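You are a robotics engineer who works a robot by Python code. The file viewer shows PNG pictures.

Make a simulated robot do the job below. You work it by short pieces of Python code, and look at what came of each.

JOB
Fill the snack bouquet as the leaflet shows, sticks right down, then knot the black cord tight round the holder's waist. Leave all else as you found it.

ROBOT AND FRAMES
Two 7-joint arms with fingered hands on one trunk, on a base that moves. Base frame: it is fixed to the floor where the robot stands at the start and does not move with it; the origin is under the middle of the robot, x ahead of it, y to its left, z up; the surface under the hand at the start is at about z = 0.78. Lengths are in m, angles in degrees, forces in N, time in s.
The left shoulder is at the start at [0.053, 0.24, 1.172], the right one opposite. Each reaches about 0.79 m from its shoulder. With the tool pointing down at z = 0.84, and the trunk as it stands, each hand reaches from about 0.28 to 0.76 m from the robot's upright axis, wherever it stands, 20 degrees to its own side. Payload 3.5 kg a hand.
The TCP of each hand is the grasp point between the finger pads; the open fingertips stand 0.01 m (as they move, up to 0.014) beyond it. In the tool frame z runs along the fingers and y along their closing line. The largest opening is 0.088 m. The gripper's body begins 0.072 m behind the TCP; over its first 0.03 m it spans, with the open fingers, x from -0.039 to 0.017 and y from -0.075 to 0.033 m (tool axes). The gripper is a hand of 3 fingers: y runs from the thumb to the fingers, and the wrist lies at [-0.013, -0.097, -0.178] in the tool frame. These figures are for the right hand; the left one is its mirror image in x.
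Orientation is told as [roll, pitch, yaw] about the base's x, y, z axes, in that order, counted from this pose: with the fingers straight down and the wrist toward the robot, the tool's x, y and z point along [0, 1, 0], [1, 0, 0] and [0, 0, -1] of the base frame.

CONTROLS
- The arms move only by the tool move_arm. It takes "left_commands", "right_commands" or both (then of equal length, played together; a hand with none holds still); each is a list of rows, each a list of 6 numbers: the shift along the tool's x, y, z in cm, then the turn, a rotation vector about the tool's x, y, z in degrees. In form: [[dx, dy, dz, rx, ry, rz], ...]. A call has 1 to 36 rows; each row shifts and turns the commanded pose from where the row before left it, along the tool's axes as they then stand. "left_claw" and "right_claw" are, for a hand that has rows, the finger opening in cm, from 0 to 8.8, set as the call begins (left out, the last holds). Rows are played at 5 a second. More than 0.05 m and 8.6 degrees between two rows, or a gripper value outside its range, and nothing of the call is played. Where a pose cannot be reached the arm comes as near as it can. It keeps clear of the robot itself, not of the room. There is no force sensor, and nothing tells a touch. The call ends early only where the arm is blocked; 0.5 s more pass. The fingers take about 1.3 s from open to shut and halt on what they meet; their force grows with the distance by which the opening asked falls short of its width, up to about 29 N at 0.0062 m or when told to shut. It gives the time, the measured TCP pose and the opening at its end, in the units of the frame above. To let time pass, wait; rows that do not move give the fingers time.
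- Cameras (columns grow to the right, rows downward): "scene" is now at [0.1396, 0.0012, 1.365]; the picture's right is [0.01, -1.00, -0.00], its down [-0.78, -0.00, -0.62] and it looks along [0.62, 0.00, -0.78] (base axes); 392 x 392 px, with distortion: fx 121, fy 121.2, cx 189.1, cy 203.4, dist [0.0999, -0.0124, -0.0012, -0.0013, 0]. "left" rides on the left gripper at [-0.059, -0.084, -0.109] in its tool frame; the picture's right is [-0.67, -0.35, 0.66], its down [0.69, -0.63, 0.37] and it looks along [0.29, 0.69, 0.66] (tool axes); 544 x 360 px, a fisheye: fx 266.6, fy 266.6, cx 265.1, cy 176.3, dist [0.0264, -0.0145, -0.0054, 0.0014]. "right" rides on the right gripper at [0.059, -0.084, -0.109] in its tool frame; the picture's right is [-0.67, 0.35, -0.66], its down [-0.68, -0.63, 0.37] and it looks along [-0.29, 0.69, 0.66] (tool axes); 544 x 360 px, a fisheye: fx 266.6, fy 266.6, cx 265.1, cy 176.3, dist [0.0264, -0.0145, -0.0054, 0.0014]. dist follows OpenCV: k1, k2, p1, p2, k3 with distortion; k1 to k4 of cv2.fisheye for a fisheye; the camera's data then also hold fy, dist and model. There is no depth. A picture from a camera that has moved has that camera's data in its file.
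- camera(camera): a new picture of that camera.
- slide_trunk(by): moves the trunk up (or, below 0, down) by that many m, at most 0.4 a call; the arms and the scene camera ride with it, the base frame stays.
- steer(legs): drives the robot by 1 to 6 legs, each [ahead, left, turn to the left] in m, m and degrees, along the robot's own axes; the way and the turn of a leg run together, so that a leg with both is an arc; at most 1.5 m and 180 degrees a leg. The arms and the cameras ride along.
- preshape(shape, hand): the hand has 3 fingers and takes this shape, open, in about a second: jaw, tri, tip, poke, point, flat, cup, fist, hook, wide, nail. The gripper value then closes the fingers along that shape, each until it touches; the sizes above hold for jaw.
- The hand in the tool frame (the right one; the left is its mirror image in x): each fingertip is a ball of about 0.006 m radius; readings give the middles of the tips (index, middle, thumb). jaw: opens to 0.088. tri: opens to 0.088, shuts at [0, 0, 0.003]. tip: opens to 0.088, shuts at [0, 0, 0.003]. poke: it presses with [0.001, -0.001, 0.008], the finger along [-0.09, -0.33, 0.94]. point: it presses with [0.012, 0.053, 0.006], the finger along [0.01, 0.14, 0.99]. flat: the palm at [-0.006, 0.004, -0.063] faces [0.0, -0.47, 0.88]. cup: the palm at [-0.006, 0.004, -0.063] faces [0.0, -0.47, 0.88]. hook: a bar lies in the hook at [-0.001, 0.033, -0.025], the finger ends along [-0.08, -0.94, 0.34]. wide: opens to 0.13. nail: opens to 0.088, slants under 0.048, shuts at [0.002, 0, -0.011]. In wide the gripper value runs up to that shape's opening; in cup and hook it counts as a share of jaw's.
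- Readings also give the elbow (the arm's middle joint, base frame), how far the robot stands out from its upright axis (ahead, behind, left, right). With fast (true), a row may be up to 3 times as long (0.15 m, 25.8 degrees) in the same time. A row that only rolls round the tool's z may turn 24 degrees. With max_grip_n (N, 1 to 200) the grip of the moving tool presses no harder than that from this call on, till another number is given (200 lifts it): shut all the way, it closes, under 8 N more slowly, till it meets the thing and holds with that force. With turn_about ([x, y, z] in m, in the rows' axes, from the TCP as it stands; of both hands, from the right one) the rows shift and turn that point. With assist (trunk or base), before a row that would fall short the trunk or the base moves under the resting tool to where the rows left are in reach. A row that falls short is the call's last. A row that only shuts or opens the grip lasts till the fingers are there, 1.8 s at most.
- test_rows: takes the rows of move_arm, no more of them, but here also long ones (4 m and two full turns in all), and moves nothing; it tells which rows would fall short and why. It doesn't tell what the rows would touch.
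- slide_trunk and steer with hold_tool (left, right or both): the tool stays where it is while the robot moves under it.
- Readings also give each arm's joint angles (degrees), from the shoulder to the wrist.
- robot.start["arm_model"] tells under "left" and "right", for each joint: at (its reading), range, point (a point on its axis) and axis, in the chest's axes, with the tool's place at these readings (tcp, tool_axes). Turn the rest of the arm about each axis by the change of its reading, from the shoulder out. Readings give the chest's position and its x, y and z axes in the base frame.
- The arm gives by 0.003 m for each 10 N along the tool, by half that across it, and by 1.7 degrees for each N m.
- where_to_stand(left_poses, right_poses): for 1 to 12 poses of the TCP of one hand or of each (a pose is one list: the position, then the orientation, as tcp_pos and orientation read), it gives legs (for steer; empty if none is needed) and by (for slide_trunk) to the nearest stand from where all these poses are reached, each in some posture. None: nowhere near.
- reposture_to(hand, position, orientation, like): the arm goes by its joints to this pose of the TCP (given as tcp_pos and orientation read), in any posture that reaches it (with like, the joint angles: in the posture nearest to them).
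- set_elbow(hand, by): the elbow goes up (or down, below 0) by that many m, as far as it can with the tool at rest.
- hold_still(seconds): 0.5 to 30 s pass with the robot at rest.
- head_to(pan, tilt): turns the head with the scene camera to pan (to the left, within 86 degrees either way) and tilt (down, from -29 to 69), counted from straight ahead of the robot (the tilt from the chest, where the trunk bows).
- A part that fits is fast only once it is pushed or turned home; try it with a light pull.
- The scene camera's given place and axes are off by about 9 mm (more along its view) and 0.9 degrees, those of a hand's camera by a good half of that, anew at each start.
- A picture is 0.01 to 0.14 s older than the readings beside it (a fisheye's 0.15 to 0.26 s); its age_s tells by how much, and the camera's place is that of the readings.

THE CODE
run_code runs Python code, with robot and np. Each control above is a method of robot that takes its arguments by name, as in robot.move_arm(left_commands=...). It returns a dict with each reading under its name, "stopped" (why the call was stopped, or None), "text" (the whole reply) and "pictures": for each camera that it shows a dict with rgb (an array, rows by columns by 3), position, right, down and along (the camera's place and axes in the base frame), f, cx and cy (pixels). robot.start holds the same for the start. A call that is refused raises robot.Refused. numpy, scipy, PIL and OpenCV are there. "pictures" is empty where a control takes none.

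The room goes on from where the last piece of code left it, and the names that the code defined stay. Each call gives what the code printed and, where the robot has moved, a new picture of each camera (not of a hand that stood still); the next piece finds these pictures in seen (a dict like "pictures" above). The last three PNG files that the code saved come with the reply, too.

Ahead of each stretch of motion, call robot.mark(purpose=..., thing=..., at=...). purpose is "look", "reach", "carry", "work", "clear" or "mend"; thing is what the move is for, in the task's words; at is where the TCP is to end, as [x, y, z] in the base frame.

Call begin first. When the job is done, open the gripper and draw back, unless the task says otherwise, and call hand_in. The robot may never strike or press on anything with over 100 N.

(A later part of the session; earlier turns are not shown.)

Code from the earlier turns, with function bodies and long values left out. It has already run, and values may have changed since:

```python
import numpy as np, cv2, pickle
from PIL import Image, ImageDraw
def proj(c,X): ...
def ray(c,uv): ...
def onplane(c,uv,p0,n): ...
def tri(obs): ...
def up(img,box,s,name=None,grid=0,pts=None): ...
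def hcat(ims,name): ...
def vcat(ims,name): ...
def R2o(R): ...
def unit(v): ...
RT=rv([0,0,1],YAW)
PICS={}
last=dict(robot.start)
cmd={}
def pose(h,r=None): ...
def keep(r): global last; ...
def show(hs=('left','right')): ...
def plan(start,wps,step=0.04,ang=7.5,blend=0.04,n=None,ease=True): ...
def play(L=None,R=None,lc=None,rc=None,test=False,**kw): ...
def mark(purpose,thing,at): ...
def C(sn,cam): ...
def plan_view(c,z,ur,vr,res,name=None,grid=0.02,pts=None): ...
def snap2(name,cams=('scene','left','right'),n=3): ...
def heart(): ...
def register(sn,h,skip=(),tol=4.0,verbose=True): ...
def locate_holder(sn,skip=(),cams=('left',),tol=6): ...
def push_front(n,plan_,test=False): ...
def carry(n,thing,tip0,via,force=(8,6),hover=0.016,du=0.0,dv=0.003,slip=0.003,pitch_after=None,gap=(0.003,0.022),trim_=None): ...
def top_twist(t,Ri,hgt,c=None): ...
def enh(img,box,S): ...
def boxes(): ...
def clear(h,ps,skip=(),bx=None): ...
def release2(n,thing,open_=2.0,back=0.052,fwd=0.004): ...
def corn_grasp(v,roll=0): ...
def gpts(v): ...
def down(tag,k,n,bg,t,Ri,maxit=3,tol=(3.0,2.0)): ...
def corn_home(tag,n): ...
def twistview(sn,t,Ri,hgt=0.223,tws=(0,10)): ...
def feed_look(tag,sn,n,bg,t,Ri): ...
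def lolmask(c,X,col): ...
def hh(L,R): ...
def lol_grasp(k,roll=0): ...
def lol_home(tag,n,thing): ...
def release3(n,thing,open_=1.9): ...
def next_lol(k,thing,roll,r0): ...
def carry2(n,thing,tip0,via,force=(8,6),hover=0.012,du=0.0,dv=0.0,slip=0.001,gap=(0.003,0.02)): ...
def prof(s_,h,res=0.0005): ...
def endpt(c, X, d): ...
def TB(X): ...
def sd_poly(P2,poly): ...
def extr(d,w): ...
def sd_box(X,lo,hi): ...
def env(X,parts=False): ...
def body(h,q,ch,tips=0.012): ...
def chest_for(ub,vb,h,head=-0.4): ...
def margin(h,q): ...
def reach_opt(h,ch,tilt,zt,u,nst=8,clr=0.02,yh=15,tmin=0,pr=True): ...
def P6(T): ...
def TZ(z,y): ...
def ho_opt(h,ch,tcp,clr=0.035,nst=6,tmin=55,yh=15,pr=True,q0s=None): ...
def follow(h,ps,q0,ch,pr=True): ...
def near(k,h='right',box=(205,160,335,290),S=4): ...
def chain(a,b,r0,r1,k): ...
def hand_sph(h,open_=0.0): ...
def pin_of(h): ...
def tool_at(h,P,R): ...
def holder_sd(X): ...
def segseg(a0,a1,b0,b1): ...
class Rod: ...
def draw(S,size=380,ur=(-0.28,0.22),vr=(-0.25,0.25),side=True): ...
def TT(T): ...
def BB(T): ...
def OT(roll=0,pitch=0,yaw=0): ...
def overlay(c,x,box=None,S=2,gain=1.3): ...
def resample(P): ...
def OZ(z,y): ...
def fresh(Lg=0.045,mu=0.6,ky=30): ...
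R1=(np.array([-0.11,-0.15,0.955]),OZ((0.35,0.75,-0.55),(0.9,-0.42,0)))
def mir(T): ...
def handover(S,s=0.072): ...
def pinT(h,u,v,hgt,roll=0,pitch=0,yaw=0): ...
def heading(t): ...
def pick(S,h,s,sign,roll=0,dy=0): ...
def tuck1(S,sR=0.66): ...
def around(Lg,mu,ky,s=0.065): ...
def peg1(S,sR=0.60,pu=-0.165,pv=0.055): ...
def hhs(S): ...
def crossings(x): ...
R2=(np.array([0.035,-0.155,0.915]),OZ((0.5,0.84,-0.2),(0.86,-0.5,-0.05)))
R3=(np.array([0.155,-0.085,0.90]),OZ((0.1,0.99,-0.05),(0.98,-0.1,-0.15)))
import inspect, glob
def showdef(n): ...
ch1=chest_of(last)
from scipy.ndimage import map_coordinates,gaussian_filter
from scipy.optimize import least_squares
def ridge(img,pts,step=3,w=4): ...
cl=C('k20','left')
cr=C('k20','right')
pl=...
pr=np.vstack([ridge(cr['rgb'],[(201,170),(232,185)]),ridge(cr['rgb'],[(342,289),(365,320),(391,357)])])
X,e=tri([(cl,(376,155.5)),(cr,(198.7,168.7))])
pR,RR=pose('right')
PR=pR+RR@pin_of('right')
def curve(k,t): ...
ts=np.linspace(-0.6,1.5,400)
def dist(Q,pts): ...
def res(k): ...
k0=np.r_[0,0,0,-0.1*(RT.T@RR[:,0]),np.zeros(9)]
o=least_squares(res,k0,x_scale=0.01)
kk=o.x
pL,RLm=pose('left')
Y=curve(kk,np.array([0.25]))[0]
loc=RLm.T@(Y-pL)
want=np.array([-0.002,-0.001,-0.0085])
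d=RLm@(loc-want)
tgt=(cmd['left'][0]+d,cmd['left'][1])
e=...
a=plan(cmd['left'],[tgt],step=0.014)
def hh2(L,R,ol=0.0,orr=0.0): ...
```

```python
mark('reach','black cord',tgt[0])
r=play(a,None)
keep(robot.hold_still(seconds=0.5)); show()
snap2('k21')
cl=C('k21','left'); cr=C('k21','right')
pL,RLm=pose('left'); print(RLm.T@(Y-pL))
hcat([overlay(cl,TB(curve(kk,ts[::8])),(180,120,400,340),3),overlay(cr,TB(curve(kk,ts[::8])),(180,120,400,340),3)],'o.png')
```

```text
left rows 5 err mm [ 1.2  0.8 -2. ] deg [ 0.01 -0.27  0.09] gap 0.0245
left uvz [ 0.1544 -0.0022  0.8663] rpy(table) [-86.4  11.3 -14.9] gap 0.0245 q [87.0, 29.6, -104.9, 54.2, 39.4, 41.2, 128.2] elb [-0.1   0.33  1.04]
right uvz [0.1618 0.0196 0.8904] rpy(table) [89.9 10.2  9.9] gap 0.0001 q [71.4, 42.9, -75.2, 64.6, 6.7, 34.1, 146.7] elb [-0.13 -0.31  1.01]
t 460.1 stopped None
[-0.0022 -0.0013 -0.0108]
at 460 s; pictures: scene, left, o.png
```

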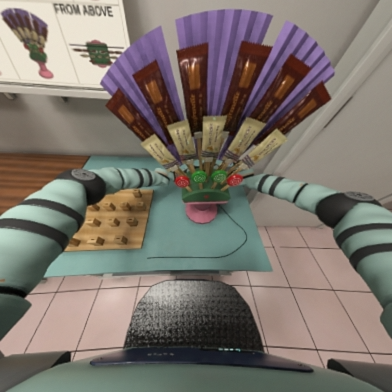

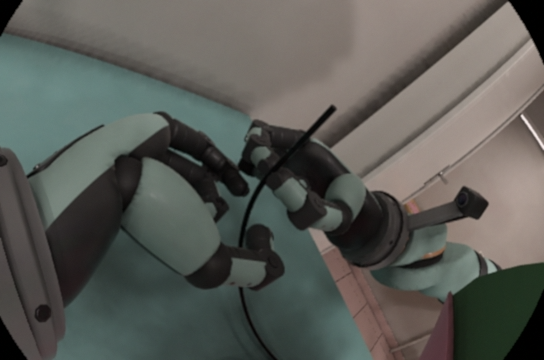

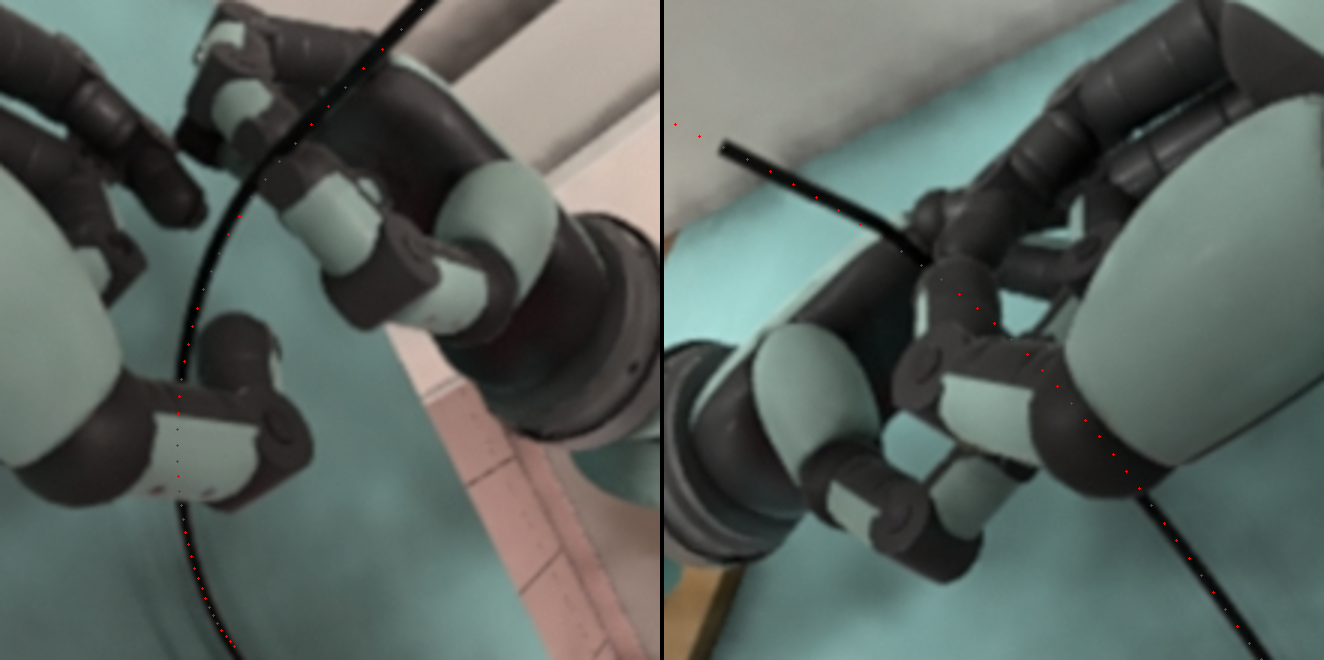

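```python
c0=C('k20','left')
pl2=np.vstack([ridge(cl['rgb'],[(332,107),(322,119),(316,126)]),ridge(cl['rgb'],[(260,186),(252,201),(247,215)],step=2,w=3.5),ridge(cl['rgb'],[(241,292),(244,308),(250,323),(260,341),(272,357)])])
def res2(k):
    Y=curve(k,ts); sp=np.linalg.norm(np.diff(Y,axis=0),axis=1)/(ts[1]-ts[0])
    return np.r_[dist(proj(c0,Y),pl),dist(proj(cr,Y),pr)*0.5,dist(proj(cl,Y),pl2)*2,k[:3]/0.0015,(sp[::20]-0.1)/0.003,k[12:15]/0.01,(curve(k,np.array([-0.42]))[0]-X)/0.002]
o=least_squares(res2,kk,x_scale=0.01); k2=o.x; print(np.abs(o.fun[:len(pl)+len(pr)+len(pl2)]).mean(),k2[:3])
for t in (0.2,0.25,0.3): print(t,RLm.T@(curve(k2,np.array([t]))[0]-pL))
print(dist(proj(cl,curve(kk,ts)),pl2).round(1))
# where the wanted pinch point shows
im=up(np.clip(cl['rgb']*1.5,0,255).astype(np.uint8),(205,160,305,270),8,pts=[proj(cl,pL+RLm@np.array(q)) for q in [(-0.002,-0.001,-0.0085),(-0.002,-0.001,-0.0115),*last['left_fingertips']]]); im.save('o.png')
```

```text
0.4427093538585346 [-0.0002  0.0031  0.0024]
0.2 [-0.009  -0.0012 -0.0149]
0.25 [-0.0044 -0.0014 -0.0131]
0.3 [ 0.0001 -0.0019 -0.0112]
[ 2.3  2.   1.8  1.7  1.5  1.4  1.3  1.1  1.   2.5  2.5  2.4  2.4  2.3  2.3  2.2  2.2  2.1  2.1  2.   1.8  1.8  1.8  1.6  1.5 -0.4 -0.3 -0.5 -0.3 -0.4 -0.4
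 -0.3 -0.3 -0.3 -0.2 -0.2 -0.1 -0.   0.2  0.5  0.8  1.3  2.1  2.7  3.3  3.8  4.1  4.5  4.9  5.1]
at 460 s; pictures: o.png
```

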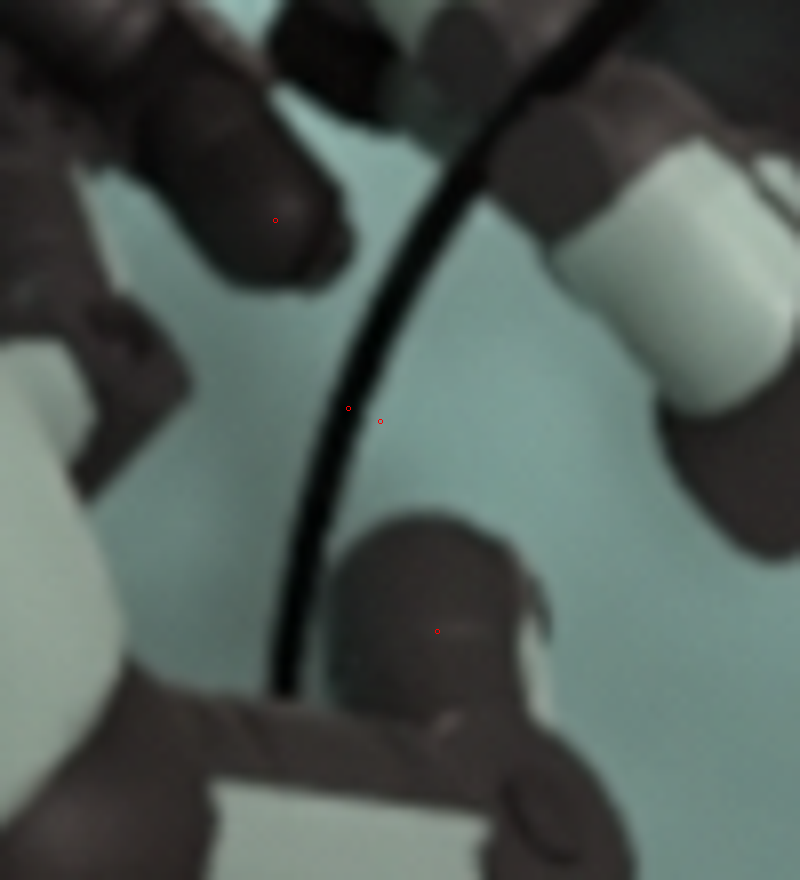

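```python
p,R=cmd['left']; t1=(p+R@np.array([0,0,-0.0033]),R)
r=play([t1,t1],None,lc=1.2,max_grip_n=5)
keep(robot.hold_still(seconds=0.5)); snap2('k22',('left',))
cl=C('k22','left'); pL,RLm=pose('left'); print(RLm.T@(curve(k2,np.array([0.275]))[0]-pL),last['left_fingertips'])
im=up(np.clip(cl['rgb']*1.5,0,255).astype(np.uint8),(205,160,305,270),8,pts=[proj(cl,pL+RLm@np.array(q)) for q in [(-0.002,-0.001,-0.0085),(-0.002,-0.001,-0.0115),*last['left_fingertips']]]); im.save('o.png')
```

```text
left rows 2 err mm [ 0.4  1.7 -3.4] deg [ 0.01 -0.27  0.09] gap 0.0154
[-0.0039 -0.0008 -0.0083] [[-0.0021, 0.0122, -0.01], [0.0069, -0.0018, -0.0389], [-0.0015, -0.0135, -0.0123]]
at 461 s; pictures: scene, left, o.png
```

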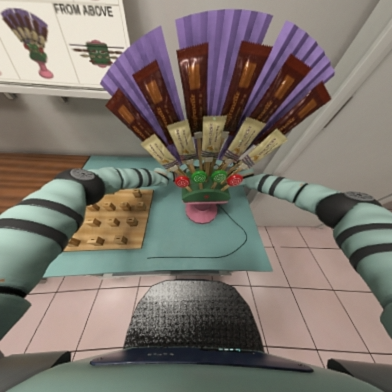

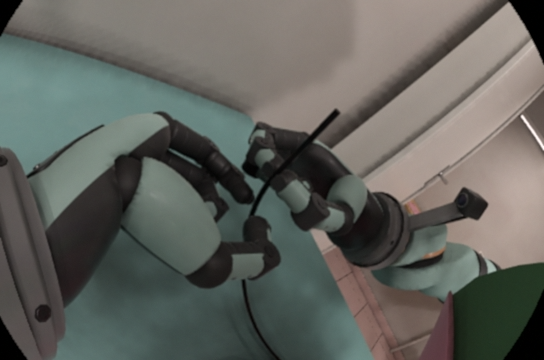

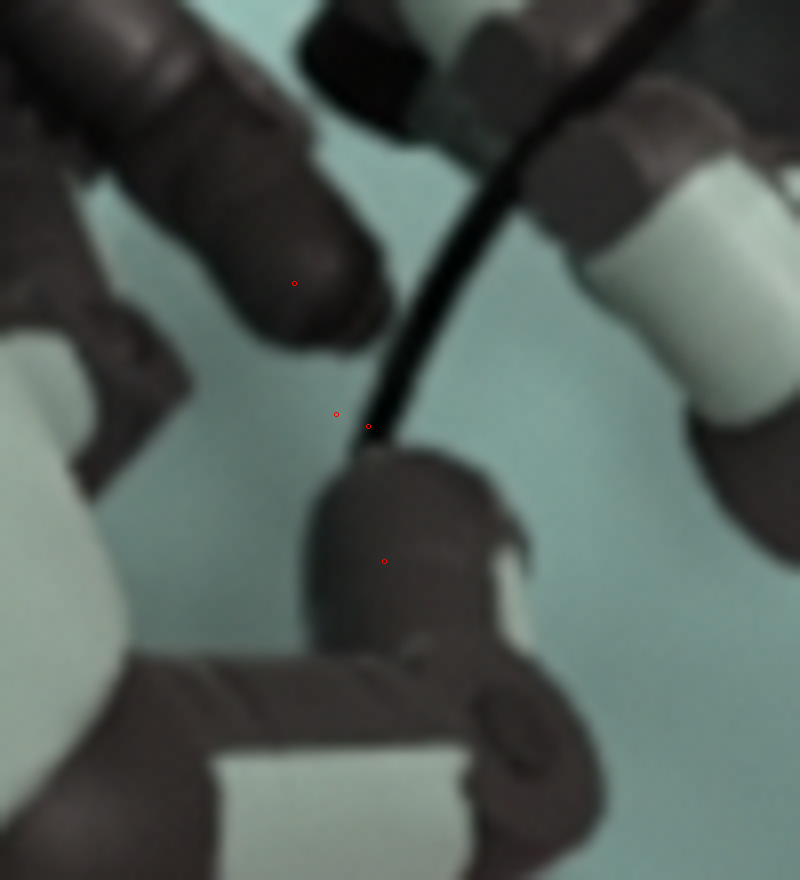

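```python
p,R=cmd['left']; t1=(p+R@np.array([0,0,0.001]),R)
r=play([t1]*5,None,lc=0,max_grip_n=5)
keep(robot.hold_still(seconds=0.5)); snap2('k23',('left','right'))
cl=C('k23','left'); pL,RLm=pose('left'); print(RLm.T@(curve(k2,np.array([0.275]))[0]-pL),last['left_fingertips'],last['left_finger_gap'])
im=up(np.clip(cl['rgb']*1.5,0,255).astype(np.uint8),(205,160,305,270),8,pts=[proj(cl,pL+RLm@np.array(q)) for q in [(-0.002,-0.001,-0.0085),(-0.002,-0.001,-0.0115),*last['left_fingertips']]]); im.save('o.png')
```

```text
left rows 5 err mm [ 0.4  2.2 -3.3] deg [ 0.01 -0.27  0.09] gap 0.0001
[-0.0026 -0.0005 -0.0082] [[-0.0038, 0.0024, -0.0104], [0.0073, -0.003, -0.0462], [-0.0022, -0.0073, -0.0118]] 0.0001
at 463 s; pictures: scene, left, o.png
```

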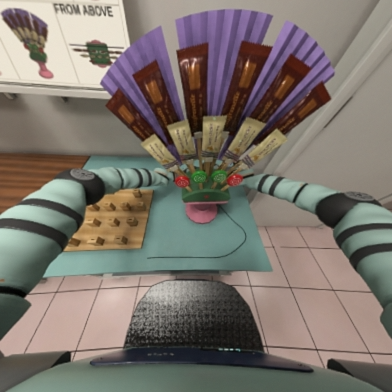

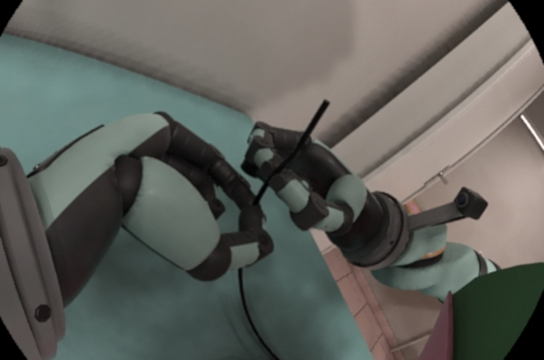

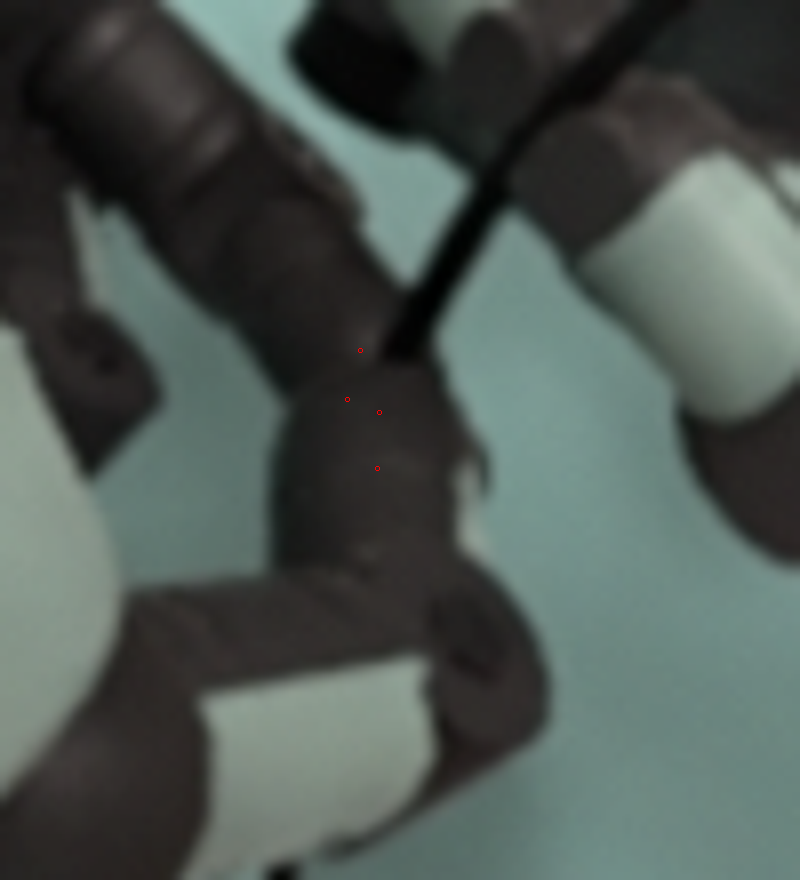

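```python
p,R=cmd['right']; t1=(p+R@np.array([0,0,-0.025]),R)
mark('clear','black cord',t1[0])
r=play(None,[(p,R)]*3+plan((p,R),[t1],step=0.012),rc=2.0,max_grip_n=5)
keep(robot.hold_still(seconds=0.5)); snap2('k24')
ims=[up(np.clip(PICS['k24'][h]['rgb']*1.4,0,255).astype(np.uint8),(150,70,400,360),3,grid=20) for h in('left','right')]
hcat(ims,'o.png'); show()
```

```text
right rows 7 err mm [-1.9 -1.8 -1.3] deg [-0.15  0.29  0.08] gap 0.0199
left uvz [0.1544 0.0019 0.8663] rpy(table) [-86.4  11.3 -14.9] gap 0.0001 q [87.0, 30.0, -105.0, 54.4, 39.3, 41.4, 128.2] elb [-0.1   0.33  1.04]
right uvz [ 0.1646 -0.0065  0.8916] rpy(table) [89.9 10.2  9.9] gap 0.0199 q [71.4, 44.9, -76.0, 62.9, 5.6, 38.3, 146.5] elb [-0.14 -0.32  1.01]
t 466.4 stopped None
at 466 s; pictures: scene, right, o.png
```

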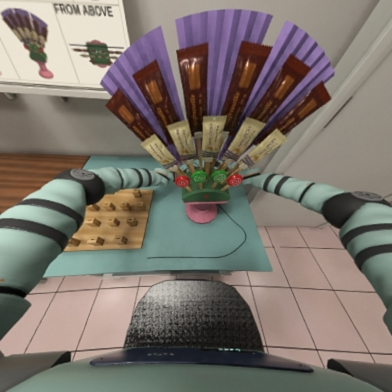

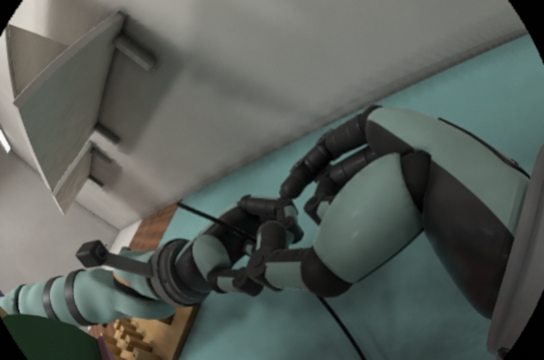

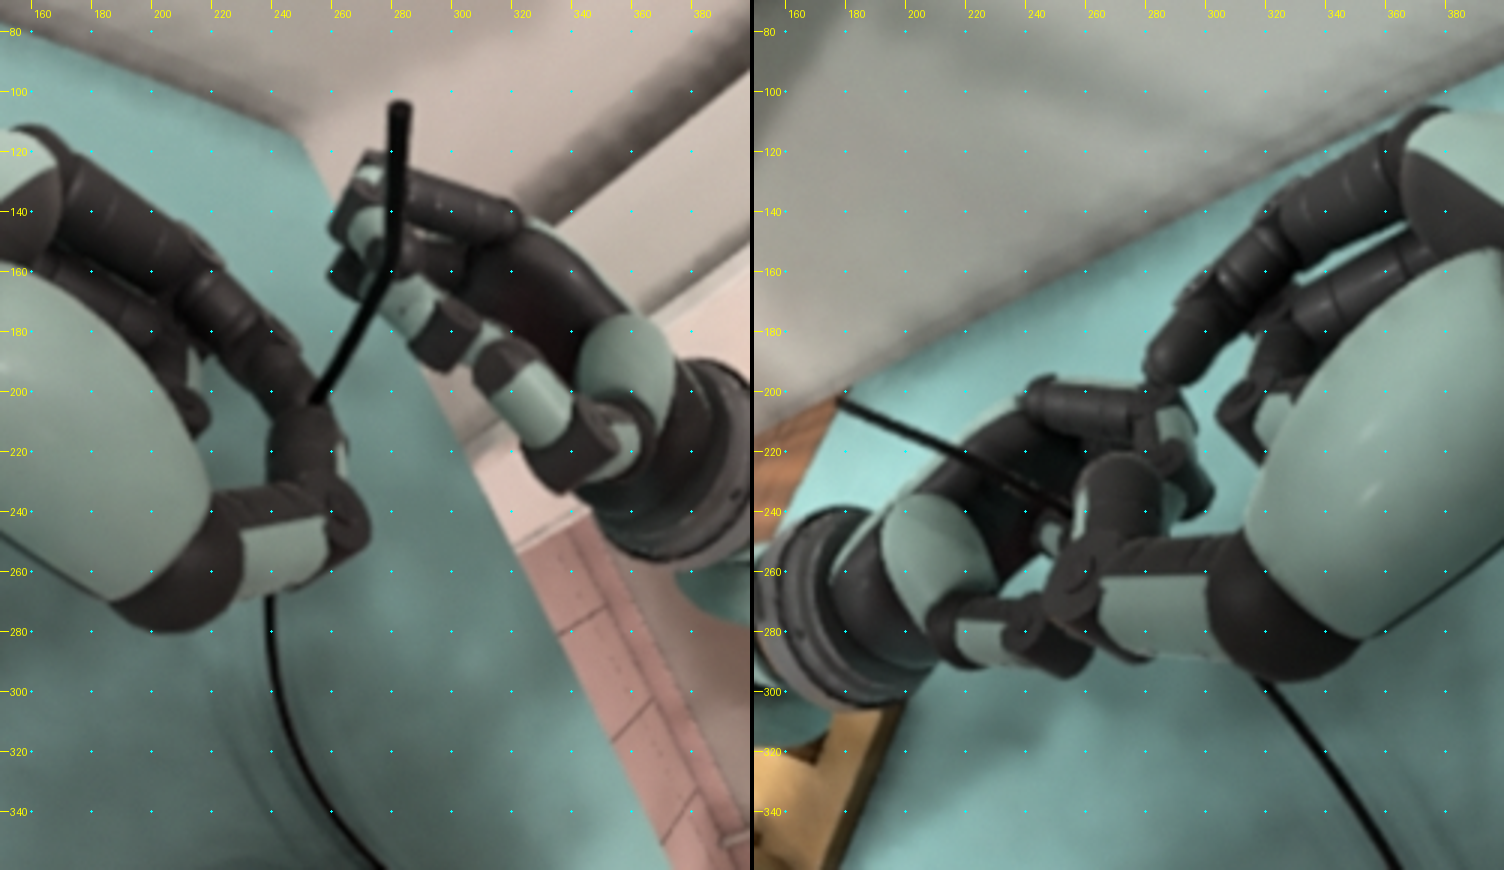

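```python
cl=C('k24','left'); cr=C('k24','right'); cs=C('k24','scene'); pL,RLm=pose('left')
Xt,e=tri([(cl,(282.7,105)),(cr,(177.5,203))]); print('tip',TB(Xt),e,RLm.T@(Xt-pL))
nrm=np.cross(ray(cr,(178,203.2)),ray(cr,(245,235)))
for uv in [(281.7,130),(280.6,152),(279,160),(268,181),(256,201)]:
    Xk=onplane(cl,uv,np.array(cr['position']),nrm); print(uv,TB(Xk),RLm.T@(Xk-pL),proj(cr,Xk).round(0))
plan_view(cs,0.7827,(0.2,-0.28),(0.3,-0.3),0.0007,'o.png',grid=0.05)
```

```text
tip [0.1634 0.0473 0.9253] [array([ 0.4, -0.8]), array([0.3, 0.4])] [-0.0543 -0.0145 -0.0497]
(281.7, 130) [0.1619 0.0385 0.9168] [-0.0466 -0.012  -0.0403] [193. 210.]
(280.6, 152) [0.1603 0.0297 0.9082] [-0.0389 -0.0096 -0.0309] [209. 218.]
(279, 160) [0.1598 0.0265 0.9043] [-0.0354 -0.0085 -0.0274] [216. 222.]
(268, 181) [0.1592 0.0192 0.8909] [-0.023  -0.0046 -0.0194] [239. 232.]
(256, 201) [0.1587 0.0113 0.8748] [-0.008   0.     -0.0107] [266. 244.]
at 466 s; pictures: o.png
```

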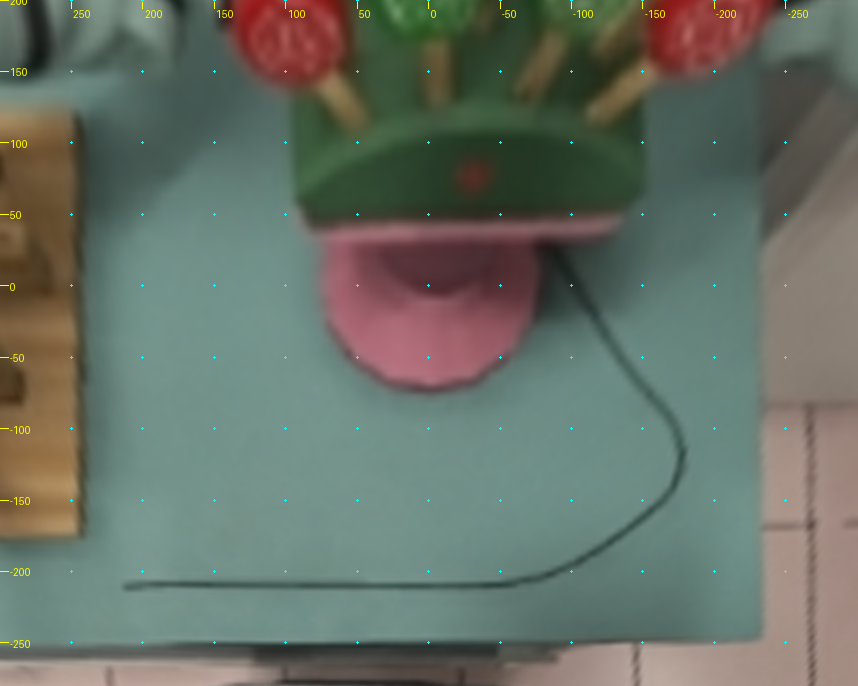

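```python
import dis,time
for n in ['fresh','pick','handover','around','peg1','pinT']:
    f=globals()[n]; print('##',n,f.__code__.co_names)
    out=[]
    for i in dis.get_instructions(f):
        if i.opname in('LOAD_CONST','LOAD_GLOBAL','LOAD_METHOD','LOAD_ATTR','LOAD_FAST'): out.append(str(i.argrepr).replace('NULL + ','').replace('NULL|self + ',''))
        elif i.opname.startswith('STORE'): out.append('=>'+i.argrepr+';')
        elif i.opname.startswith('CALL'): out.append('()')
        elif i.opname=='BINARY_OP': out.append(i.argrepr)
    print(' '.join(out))
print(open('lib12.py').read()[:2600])
```

```text
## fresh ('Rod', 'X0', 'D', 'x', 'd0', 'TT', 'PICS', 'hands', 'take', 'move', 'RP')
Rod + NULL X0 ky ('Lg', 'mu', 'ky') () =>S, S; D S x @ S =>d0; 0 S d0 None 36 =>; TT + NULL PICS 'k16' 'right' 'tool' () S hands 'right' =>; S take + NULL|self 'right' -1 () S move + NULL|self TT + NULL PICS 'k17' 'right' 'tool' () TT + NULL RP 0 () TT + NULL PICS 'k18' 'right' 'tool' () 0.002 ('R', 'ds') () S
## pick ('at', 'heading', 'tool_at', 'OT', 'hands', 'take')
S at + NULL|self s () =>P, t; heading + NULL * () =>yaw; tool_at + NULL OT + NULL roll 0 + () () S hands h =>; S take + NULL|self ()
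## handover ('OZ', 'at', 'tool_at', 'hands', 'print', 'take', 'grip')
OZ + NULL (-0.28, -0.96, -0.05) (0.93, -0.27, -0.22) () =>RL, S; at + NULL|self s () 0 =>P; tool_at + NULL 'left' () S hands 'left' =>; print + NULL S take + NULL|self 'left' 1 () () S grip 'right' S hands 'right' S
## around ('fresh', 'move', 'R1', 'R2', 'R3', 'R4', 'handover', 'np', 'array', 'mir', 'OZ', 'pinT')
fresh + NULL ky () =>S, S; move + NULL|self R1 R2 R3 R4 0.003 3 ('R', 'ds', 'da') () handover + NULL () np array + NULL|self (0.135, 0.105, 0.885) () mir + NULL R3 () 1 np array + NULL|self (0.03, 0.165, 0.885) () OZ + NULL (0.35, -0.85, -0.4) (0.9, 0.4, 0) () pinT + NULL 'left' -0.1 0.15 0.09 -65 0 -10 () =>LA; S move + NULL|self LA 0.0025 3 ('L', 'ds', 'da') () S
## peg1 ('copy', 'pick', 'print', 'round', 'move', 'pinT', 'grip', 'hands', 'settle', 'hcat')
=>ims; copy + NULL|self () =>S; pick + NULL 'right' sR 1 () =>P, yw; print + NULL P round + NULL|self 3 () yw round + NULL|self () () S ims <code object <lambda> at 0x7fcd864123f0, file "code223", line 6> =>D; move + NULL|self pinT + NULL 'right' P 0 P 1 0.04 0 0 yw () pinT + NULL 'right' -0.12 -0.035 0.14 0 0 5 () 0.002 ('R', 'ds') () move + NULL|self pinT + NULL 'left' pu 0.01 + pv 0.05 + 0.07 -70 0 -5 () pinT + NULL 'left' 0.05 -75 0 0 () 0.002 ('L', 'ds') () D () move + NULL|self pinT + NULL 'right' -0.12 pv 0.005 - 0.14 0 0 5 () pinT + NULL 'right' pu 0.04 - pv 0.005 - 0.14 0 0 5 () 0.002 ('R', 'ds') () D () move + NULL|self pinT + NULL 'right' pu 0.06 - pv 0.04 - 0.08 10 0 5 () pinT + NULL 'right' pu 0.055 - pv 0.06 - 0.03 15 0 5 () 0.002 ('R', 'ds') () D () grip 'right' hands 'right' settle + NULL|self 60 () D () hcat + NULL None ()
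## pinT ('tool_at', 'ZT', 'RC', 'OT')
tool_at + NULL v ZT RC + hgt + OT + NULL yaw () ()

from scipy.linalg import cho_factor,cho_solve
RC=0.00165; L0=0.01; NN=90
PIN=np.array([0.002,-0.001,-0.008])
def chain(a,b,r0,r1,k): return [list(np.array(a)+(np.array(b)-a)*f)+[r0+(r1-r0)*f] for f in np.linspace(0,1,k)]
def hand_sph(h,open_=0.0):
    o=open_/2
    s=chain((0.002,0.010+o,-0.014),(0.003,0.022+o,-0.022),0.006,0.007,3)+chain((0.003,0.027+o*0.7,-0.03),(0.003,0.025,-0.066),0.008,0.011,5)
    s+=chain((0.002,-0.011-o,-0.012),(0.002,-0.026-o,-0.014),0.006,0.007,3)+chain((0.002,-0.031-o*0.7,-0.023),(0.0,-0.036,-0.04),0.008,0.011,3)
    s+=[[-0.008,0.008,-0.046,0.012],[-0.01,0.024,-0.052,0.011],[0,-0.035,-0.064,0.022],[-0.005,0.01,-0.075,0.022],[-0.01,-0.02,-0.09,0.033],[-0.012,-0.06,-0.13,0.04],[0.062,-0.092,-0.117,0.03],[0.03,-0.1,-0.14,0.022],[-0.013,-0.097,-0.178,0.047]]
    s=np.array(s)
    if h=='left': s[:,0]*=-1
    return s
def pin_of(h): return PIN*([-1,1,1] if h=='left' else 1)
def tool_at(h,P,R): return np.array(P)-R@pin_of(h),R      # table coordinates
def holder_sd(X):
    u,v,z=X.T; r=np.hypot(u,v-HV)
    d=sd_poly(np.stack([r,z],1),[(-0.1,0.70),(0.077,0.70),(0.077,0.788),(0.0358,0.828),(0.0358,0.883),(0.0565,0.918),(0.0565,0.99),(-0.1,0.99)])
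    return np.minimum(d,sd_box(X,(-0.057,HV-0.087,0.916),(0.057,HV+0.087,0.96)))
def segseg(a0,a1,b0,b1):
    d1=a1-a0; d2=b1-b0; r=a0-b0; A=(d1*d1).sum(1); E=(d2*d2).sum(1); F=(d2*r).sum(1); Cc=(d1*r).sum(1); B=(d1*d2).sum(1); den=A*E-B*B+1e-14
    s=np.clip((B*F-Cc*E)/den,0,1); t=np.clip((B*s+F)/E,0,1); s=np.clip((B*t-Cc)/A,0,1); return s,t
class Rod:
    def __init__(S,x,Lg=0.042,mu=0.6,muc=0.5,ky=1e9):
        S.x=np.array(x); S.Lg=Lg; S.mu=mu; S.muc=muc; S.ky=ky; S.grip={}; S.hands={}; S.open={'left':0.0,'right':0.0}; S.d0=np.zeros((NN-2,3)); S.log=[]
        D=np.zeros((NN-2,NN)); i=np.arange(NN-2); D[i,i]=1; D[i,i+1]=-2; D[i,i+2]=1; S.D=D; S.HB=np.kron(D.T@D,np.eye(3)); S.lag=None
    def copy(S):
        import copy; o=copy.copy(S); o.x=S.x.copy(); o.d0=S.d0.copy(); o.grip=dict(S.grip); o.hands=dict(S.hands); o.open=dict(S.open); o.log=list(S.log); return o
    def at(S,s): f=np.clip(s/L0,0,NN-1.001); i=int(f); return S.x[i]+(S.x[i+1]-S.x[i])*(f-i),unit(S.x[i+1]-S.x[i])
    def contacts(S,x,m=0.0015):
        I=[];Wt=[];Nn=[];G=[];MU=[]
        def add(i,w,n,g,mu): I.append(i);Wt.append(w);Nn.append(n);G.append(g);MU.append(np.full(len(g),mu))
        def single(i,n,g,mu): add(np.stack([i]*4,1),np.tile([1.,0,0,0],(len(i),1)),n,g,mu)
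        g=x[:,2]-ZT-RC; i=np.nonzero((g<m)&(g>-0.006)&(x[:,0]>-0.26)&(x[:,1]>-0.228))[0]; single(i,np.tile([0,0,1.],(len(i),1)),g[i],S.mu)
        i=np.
at 466 s; pictures: none, as the robot has not moved
```

```python
t0=time.time()
OBS=np.array([(-0.2115,0.212),(-0.21,0.1),(-0.21,0.0),(-0.21,-0.04),(-0.206,-0.07),(-0.195,-0.10),(-0.175,-0.133),(-0.148,-0.167),(-0.12,-0.178),(-0.095,-0.172),(-0.055,-0.14),(0,-0.106),(0.03,-0.087)])+[0,0.011]
ims=[];MS={}
for Lg,ky in [(0.05,1e9),(0.05,30),(0.05,15),(0.05,8),(0.04,15),(0.06,8)]:
    S=fresh(Lg,0.6,ky); S.move(R=[R1,R2,R3,TT(PICS['k20']['right']['tool'])],ds=0.003,da=3); MS[(Lg,ky)]=S
    im=draw(S,side=False); d=ImageDraw.Draw(im); k=380/0.5
    for u,v in OBS: q=((0.25-v)*k,(0.22-u)*k); d.ellipse([q[0]-2,q[1]-2,q[0]+2,q[1]+2],fill=(0,160,0))
    d.text((5,5),str((Lg,ky)),fill='black'); ims.append(im)
    print(Lg,ky,S.at(0.042+0.05)[0],S.at(0.042+0.1)[0],round(time.time()-t0))
vcat([hcat(ims[:3],None),hcat(ims[3:],None)],'o.png')
print(TB(curve(kk,np.array([0.5,1.0]))))
```

```text
0.05 1000000000.0 [ 0.1402 -0.001   0.8489] [ 0.1068 -0.0222  0.8183] 6
0.05 30 [0.1397 0.     0.8488] [ 0.1064 -0.021   0.8181] 12
0.05 15 [ 0.1346 -0.001   0.8526] [ 0.1007 -0.0219  0.8223] 17
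0.05 8 [ 0.1342 -0.0022  0.8534] [ 0.101  -0.0228  0.8222] 23
0.04 15 [ 0.1354 -0.0023  0.8524] [ 0.1022 -0.0229  0.8211] 28
0.06 8 [ 0.1329 -0.0009  0.854 ] [ 0.0989 -0.0214  0.8238] 33
[[ 0.1454  0.0017  0.8483]
 [ 0.1154 -0.0181  0.8129]]
at 466 s; pictures: o.png
```

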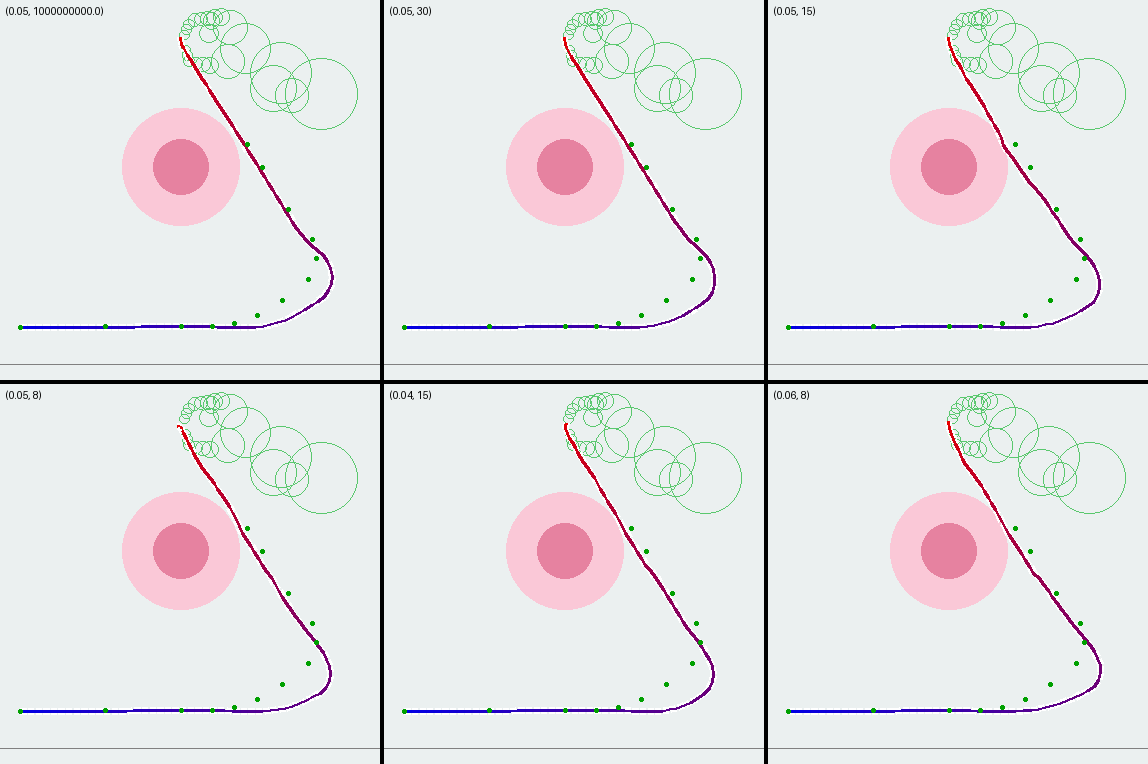

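```python
print({k:[c for c in v] for k,v in list(PICS.items())[:12]}); print(list(PICS))
print(sorted(glob.glob('*.png')))
```

```text
{'s0': ['scene', 'left', 'right', 'read'], 's1': ['scene', 'left', 'right', 'read'], 's2': ['scene', 'left', 'right', 'read'], 's3': ['scene', 'left', 'right', 'read'], 's4': ['scene', 'left', 'right', 'read'], 's5': ['left', 'read'], 's6': ['left', 'read'], 's7': ['scene', 'left', 'right', 'read'], 's8': ['scene', 'left', 'right', 'read'], 's9': ['left', 'right', 'read'], 's10': ['left', 'right', 'read'], 's11': ['left', 'right', 'read']}
['s0', 's1', 's2', 's3', 's4', 's5', 's6', 's7', 's8', 's9', 's10', 's11', 's12', 's13', 's14_1', 's14_2', 's14_3', 's14_4', 's14_5', 's14_6', 'm0', 'm1', 'm2', 'm3', 'm4', 'm5', 'm6', 'm7', 'm8', 'm9', 'm10', 'm11', 'm12', 'm13', 'm14', 'l0', 'l1', 'l2', 'l3', 'l4', 'l5', 'l6', 'l7', 'l8', 'l9', 'l10', 'l11', 'l12', 'l13', 'l14', 'b5_0', 'b5_1', 'b5_2', 'b5_bg', 'b5_3', 'b5_4', 'b5_5', 'b5_6', 'b5_7', 'b5_8', 'b4_0', 'b4_1', 'b4_2', 'b4_3', 'b4_4', 'b4_5', 'b4_6', 'tmp', 'b4_7', 'b4_8', 'b4_9', 'b4_10', 'b4_11', 'b3_0', 'b3_1', 'b3_2', 'b3_in', 'b3_down', 'b2_0', 'b2_1', 'b2_2', 'b2_in', 'b2_down', 'b1_0', 'b1_1', 'b1_2', 'b1_in', 'b1_11', 'b1_12', 'b1_down', 'b0_0', 'b0_1', 'b0_2', 'b0_3', 'b0_in', 'b0_11', 'b0_12', 'b0_down', 'c4_0', 'c4_1', 'c4_2', 'c4_3', 'c4_in', 'c4_4', 'c4_5', 'c4_in2', 'c4_6', 'c4_7', 'c4_in3', 'c4_dn', 'c4_dn2', 'c4_dn3', 'c3_0', 'c3_1', 'c3_2', 'c3_in', 'c3_dn', 'c2_0', 'c2_1', 'c2_2', 'c2_3', 'c2_in', 'c2_dn', 'c1_0', 'c1_1', 'c1_2', 'c1_3', 'c1_4', 'c1_in', 'c1_dn', 'c0_0', 'c0_1', 'c0_2', 'c0_3', 'c0_in', 'c0_dn', 'p3_0', 'p3_1', 'p3_2', 'p3_in', 'p3_dn', 'p2_0', 'p2_1', 'p2_2', 'p2_in', 'p2_dn', 'p1_0', 'p1_1', 'p1_2', 'p1_3', 'p1_4', 'p1_in', 'p1_dn', 'p0_0', 'p0_1', 'p0_2',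 'p0_in', 'p0_dn', 'k0', 'k1', 'k2', 'k3', 'k4', 'k5', 'k6', 'k7', 'k8', 'k9', 'k10', 'k11', 'k12', 'k13', 'k14', 'k15', 'k16', 'k17', 'k18', 'k19', 'k20', 'k21', 'k22', 'k23', 'k24']
['a.png', 'b.png', 'c.png', 'l.png', 'o.png', 'r.png']
at 466 s; pictures: none, as the robot has not moved
```

```python
ims=[Image.fromarray(np.clip(PICS[k]['scene']['rgb'],0,255).astype(np.uint8)) for k in ('s0','s1','s2','s3')]
hcat(ims,'a.png')
ims=[Image.fromarray(np.clip(PICS[k]['left']['rgb'],0,255).astype(np.uint8)) for k in ('s2','s3','s4','s5','s6','s7')]
vcat([hcat(ims[:3],None),hcat(ims[3:],None)],'b.png')
```

```text
at 466 s; pictures: a.png, b.png
```

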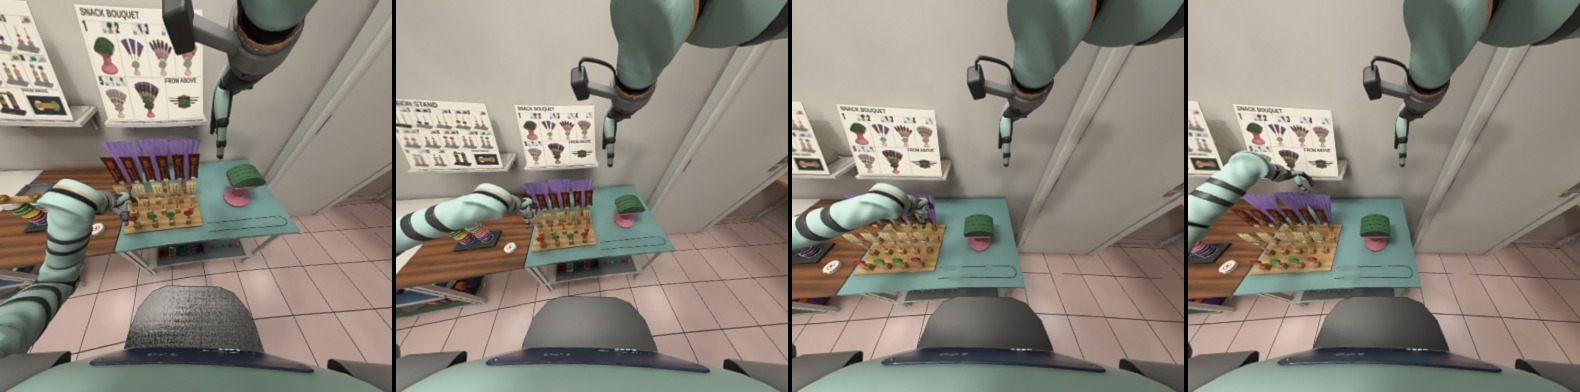

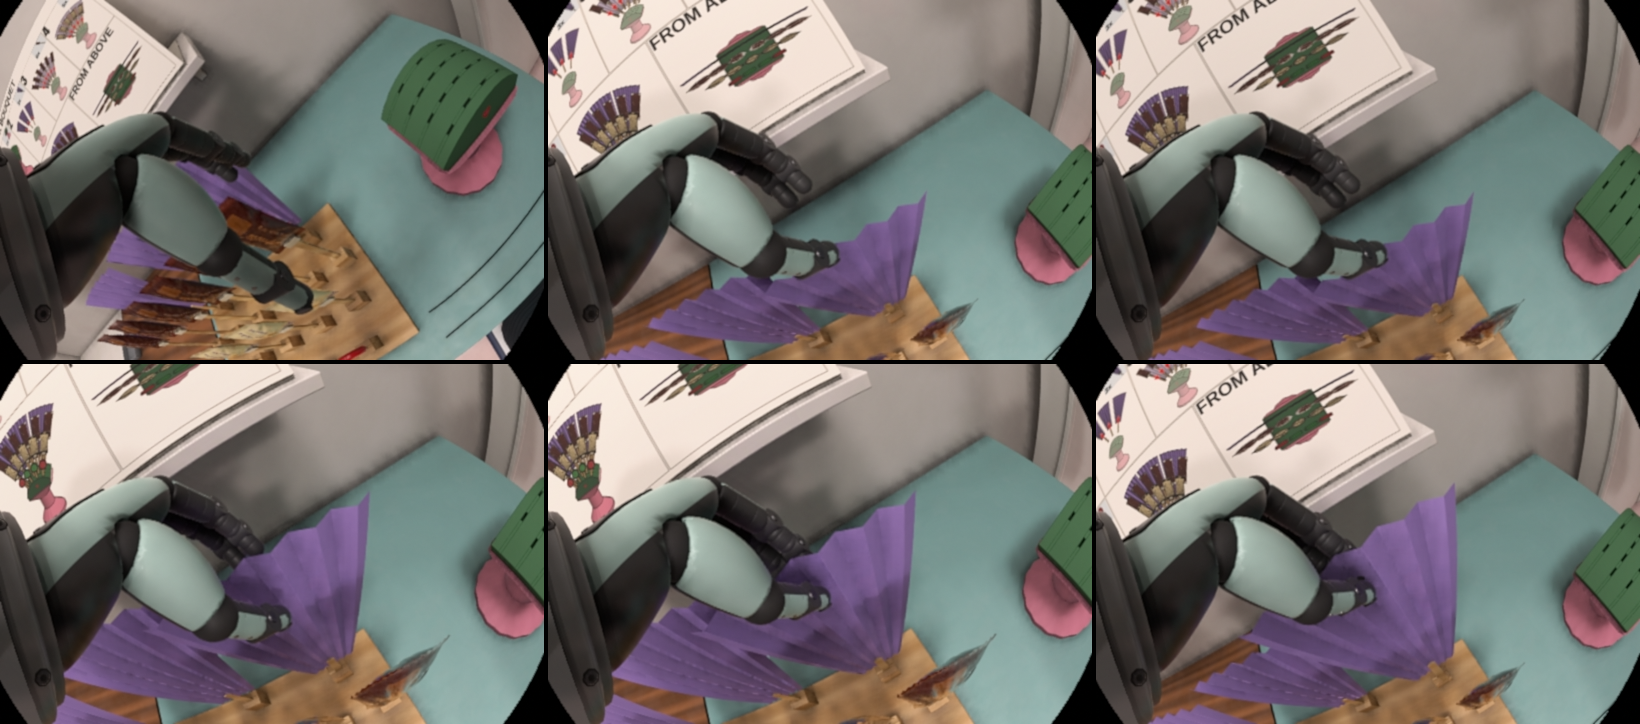

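```python
pLT,RLT=TT(pose('left')); PLp=pLT+RLT@pin_of('left')
tail=[(-0.0543,-0.0145,-0.0497),(-0.0372,-0.009,-0.029)]
P=[pLT+RLT@np.array(q) for q in tail]+[PLp]+list(TB(curve(k2,np.array([0.5,0.75,1.0]))))+[(0.085,-0.038,0.795),(0.055,-0.058,0.7835)]+[(u,v,0.7827) for u,v in OBS[::-1]]
from scipy.interpolate import splprep,splev
def smooth(P,n=400):
    P=np.array(P); s=np.r_[0,np.cumsum(np.linalg.norm(np.diff(P,axis=0),axis=1))]
    from scipy.interpolate import PchipInterpolator
    return PchipInterpolator(s,P)(np.linspace(0,s[-1],n))
Q=smooth(P); print(np.linalg.norm(np.diff(Q,axis=0),axis=1).sum())
LEN=0.86; NN=87; L0=0.01
X1=resample(Q); X1=X1[0]+np.vstack([np.zeros(3),np.cumsum([unit(e)*L0 for e in np.diff(X1,axis=0)],axis=0)]); X1[:,2]=np.maximum(X1[:,2],0.7827)
def take(S,h,sign,tl=None):
    p,R=S.hands[h]; P=p+R@pin_of(h); ss=np.arange(0,(NN-1)*L0-0.001,0.001); X=np.stack([np.interp(ss,np.arange(NN)*L0,S.x[:,k]) for k in range(3)],1); i=np.argmin(np.linalg.norm(X-P,axis=1))
    S.grip[h]=(ss[i],np.array([sign,0,0.]) if tl is None else unit(np.array(tl,float))); S.open[h]=0; S.settle(8); return ss[i],np.linalg.norm(X[i]-P)
Rod.take=take
def now1(Lg=0.05,mu=0.6,ky=30):
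    S=Rod(X1,Lg=Lg,mu=mu,ky=ky); S.d0[:6]=(S.D@S.x)[:6]; S.hands['left']=(pLT,RLT); S.take('left',1,(0.85,0.15,0.5)); S.settle(20); return S
LA=[(np.array([0.135,0.105,0.885]),mir(R3)[1]),(np.array([0.03,0.165,0.885]),OZ((0.35,-0.85,-0.4),(0.9,0.4,0))),pinT('left',-0.10,0.15,0.09,-65,0,-10)]
for p,R in LA: print(p.round(3),R2o(R).round(0))
ims=[];MA={}
for par in [(0.05,0.6,1e9),(0.05,0.6,30),(0.05,0.6,12)]:
    S=now1(*par); 
    if not ims: ims.append(draw(S))
    S.move(L=LA,ds=0.0025,da=3); MA[par]=S; ims.append(draw(S))
hcat(ims,'o.png')
```

```text
0.8586863278919314
length 0.859
[0.135 0.105 0.885] [-87.   9.   6.]
[0.03  0.165 0.885] [-66.   1.  23.]
[-0.1    0.144  0.867] [-65.  -0. -10.]
at 466 s; pictures: o.png
```

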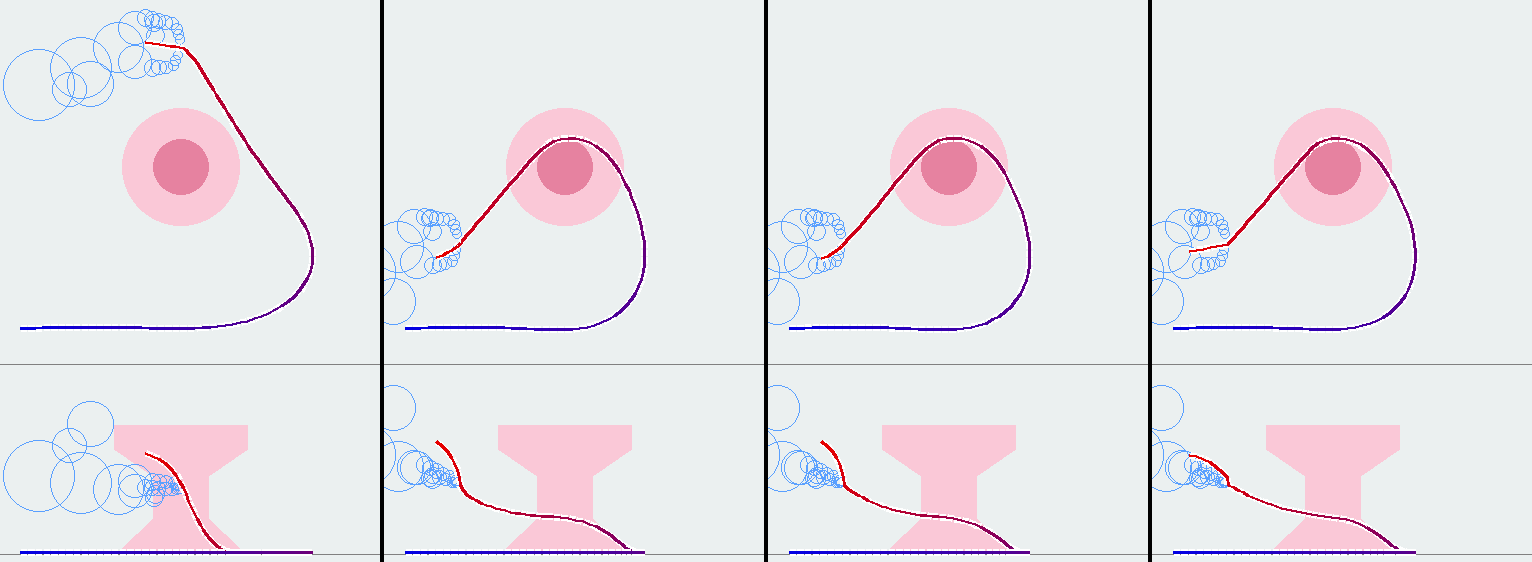

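```python
import os; print(os.cpu_count())
print([ (p.round(3),R2o(R).round(0)) for p,R in (R1,R2,R3)])
LA=[(np.array([0.14,0.095,0.878]),OZ((-0.1,-0.98,-0.2),(0.95,-0.15,0.2))),
    (np.array([0.065,0.16,0.885]),OZ((0.0,-0.87,-0.5),(0.85,-0.25,0.45))),
    (np.array([-0.045,0.16,0.885]),OZ((0.1,-0.78,-0.62),(0.8,-0.3,0.5)))]
for p,R in LA: print(p.round(3),R2o(R).round(0),'x',R[:,0].round(2))
RB=[(np.array([0.155,-0.085,0.90]),R3[1]),R2]
a=plan(cmd['left'],[BB(T) for T in LA],step=0.022,ang=5,blend=0.05); b=plan(cmd['right'],[BB(T) for T in RB],step=0.025,ang=5,blend=0.06)
print(len(a),len(b))
x=follow('left',a,np.array(last['left_joint angles']),ch1); y=follow('right',b,np.array(last['right_joint angles']),ch1)
play(a,b,test=True)
ims=[]
for par in [(0.05,0.6,30),(0.05,1.0,12)]:
    S=now1(*par)
    for T in LA: S.move(L=[T],ds=0.0025,da=3); ims.append(draw(S,size=300))
vcat([hcat(ims[:3],None),hcat(ims[3:],None)],'o.png')
```

```text
2
[(array([-0.11 , -0.15 ,  0.955]), array([ 56.,   0., -25.])), (array([ 0.035, -0.155,  0.915]), array([ 78.,   3., -31.])), (array([ 0.155, -0.085,  0.9  ]), array([87.,  9., -6.]))]
[0.14  0.095 0.878] [-78. -12.  -8.] x [ 0.23  0.17 -0.96]
[0.065 0.16  0.885] [-56. -27. -17.] x [ 0.52  0.43 -0.74]
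[-0.045  0.16   0.885] [-44. -31. -20.] x [ 0.58  0.55 -0.6 ]
17 11
left min clr (0.006, 2, 'rack', 0.0, 56) max err 0.0001 min margin 18 q end [ 26.  67. -39. 126.  49.  -8.  51.]
right min clr (0.048, 0, 'snacks', 0.0002, 26) max err 0.0002 min margin 19 q end [ 13.  57. -18. 125.  13. -31. 143.]
TEST 17 every row is in reach
left fingertips at the last pose, as now bent (base frame): [[0.592, -0.125, 0.892], [0.586, -0.089, 0.907], [0.584, -0.121, 0.888]]
right fingertips at the last pose, as now bent (base frame): [[0.716, -0.451, 0.917], [0.686, -0.47, 0.915], [0.687, -0.437, 0.918]]
at 466 s; pictures: scene, o.png
```

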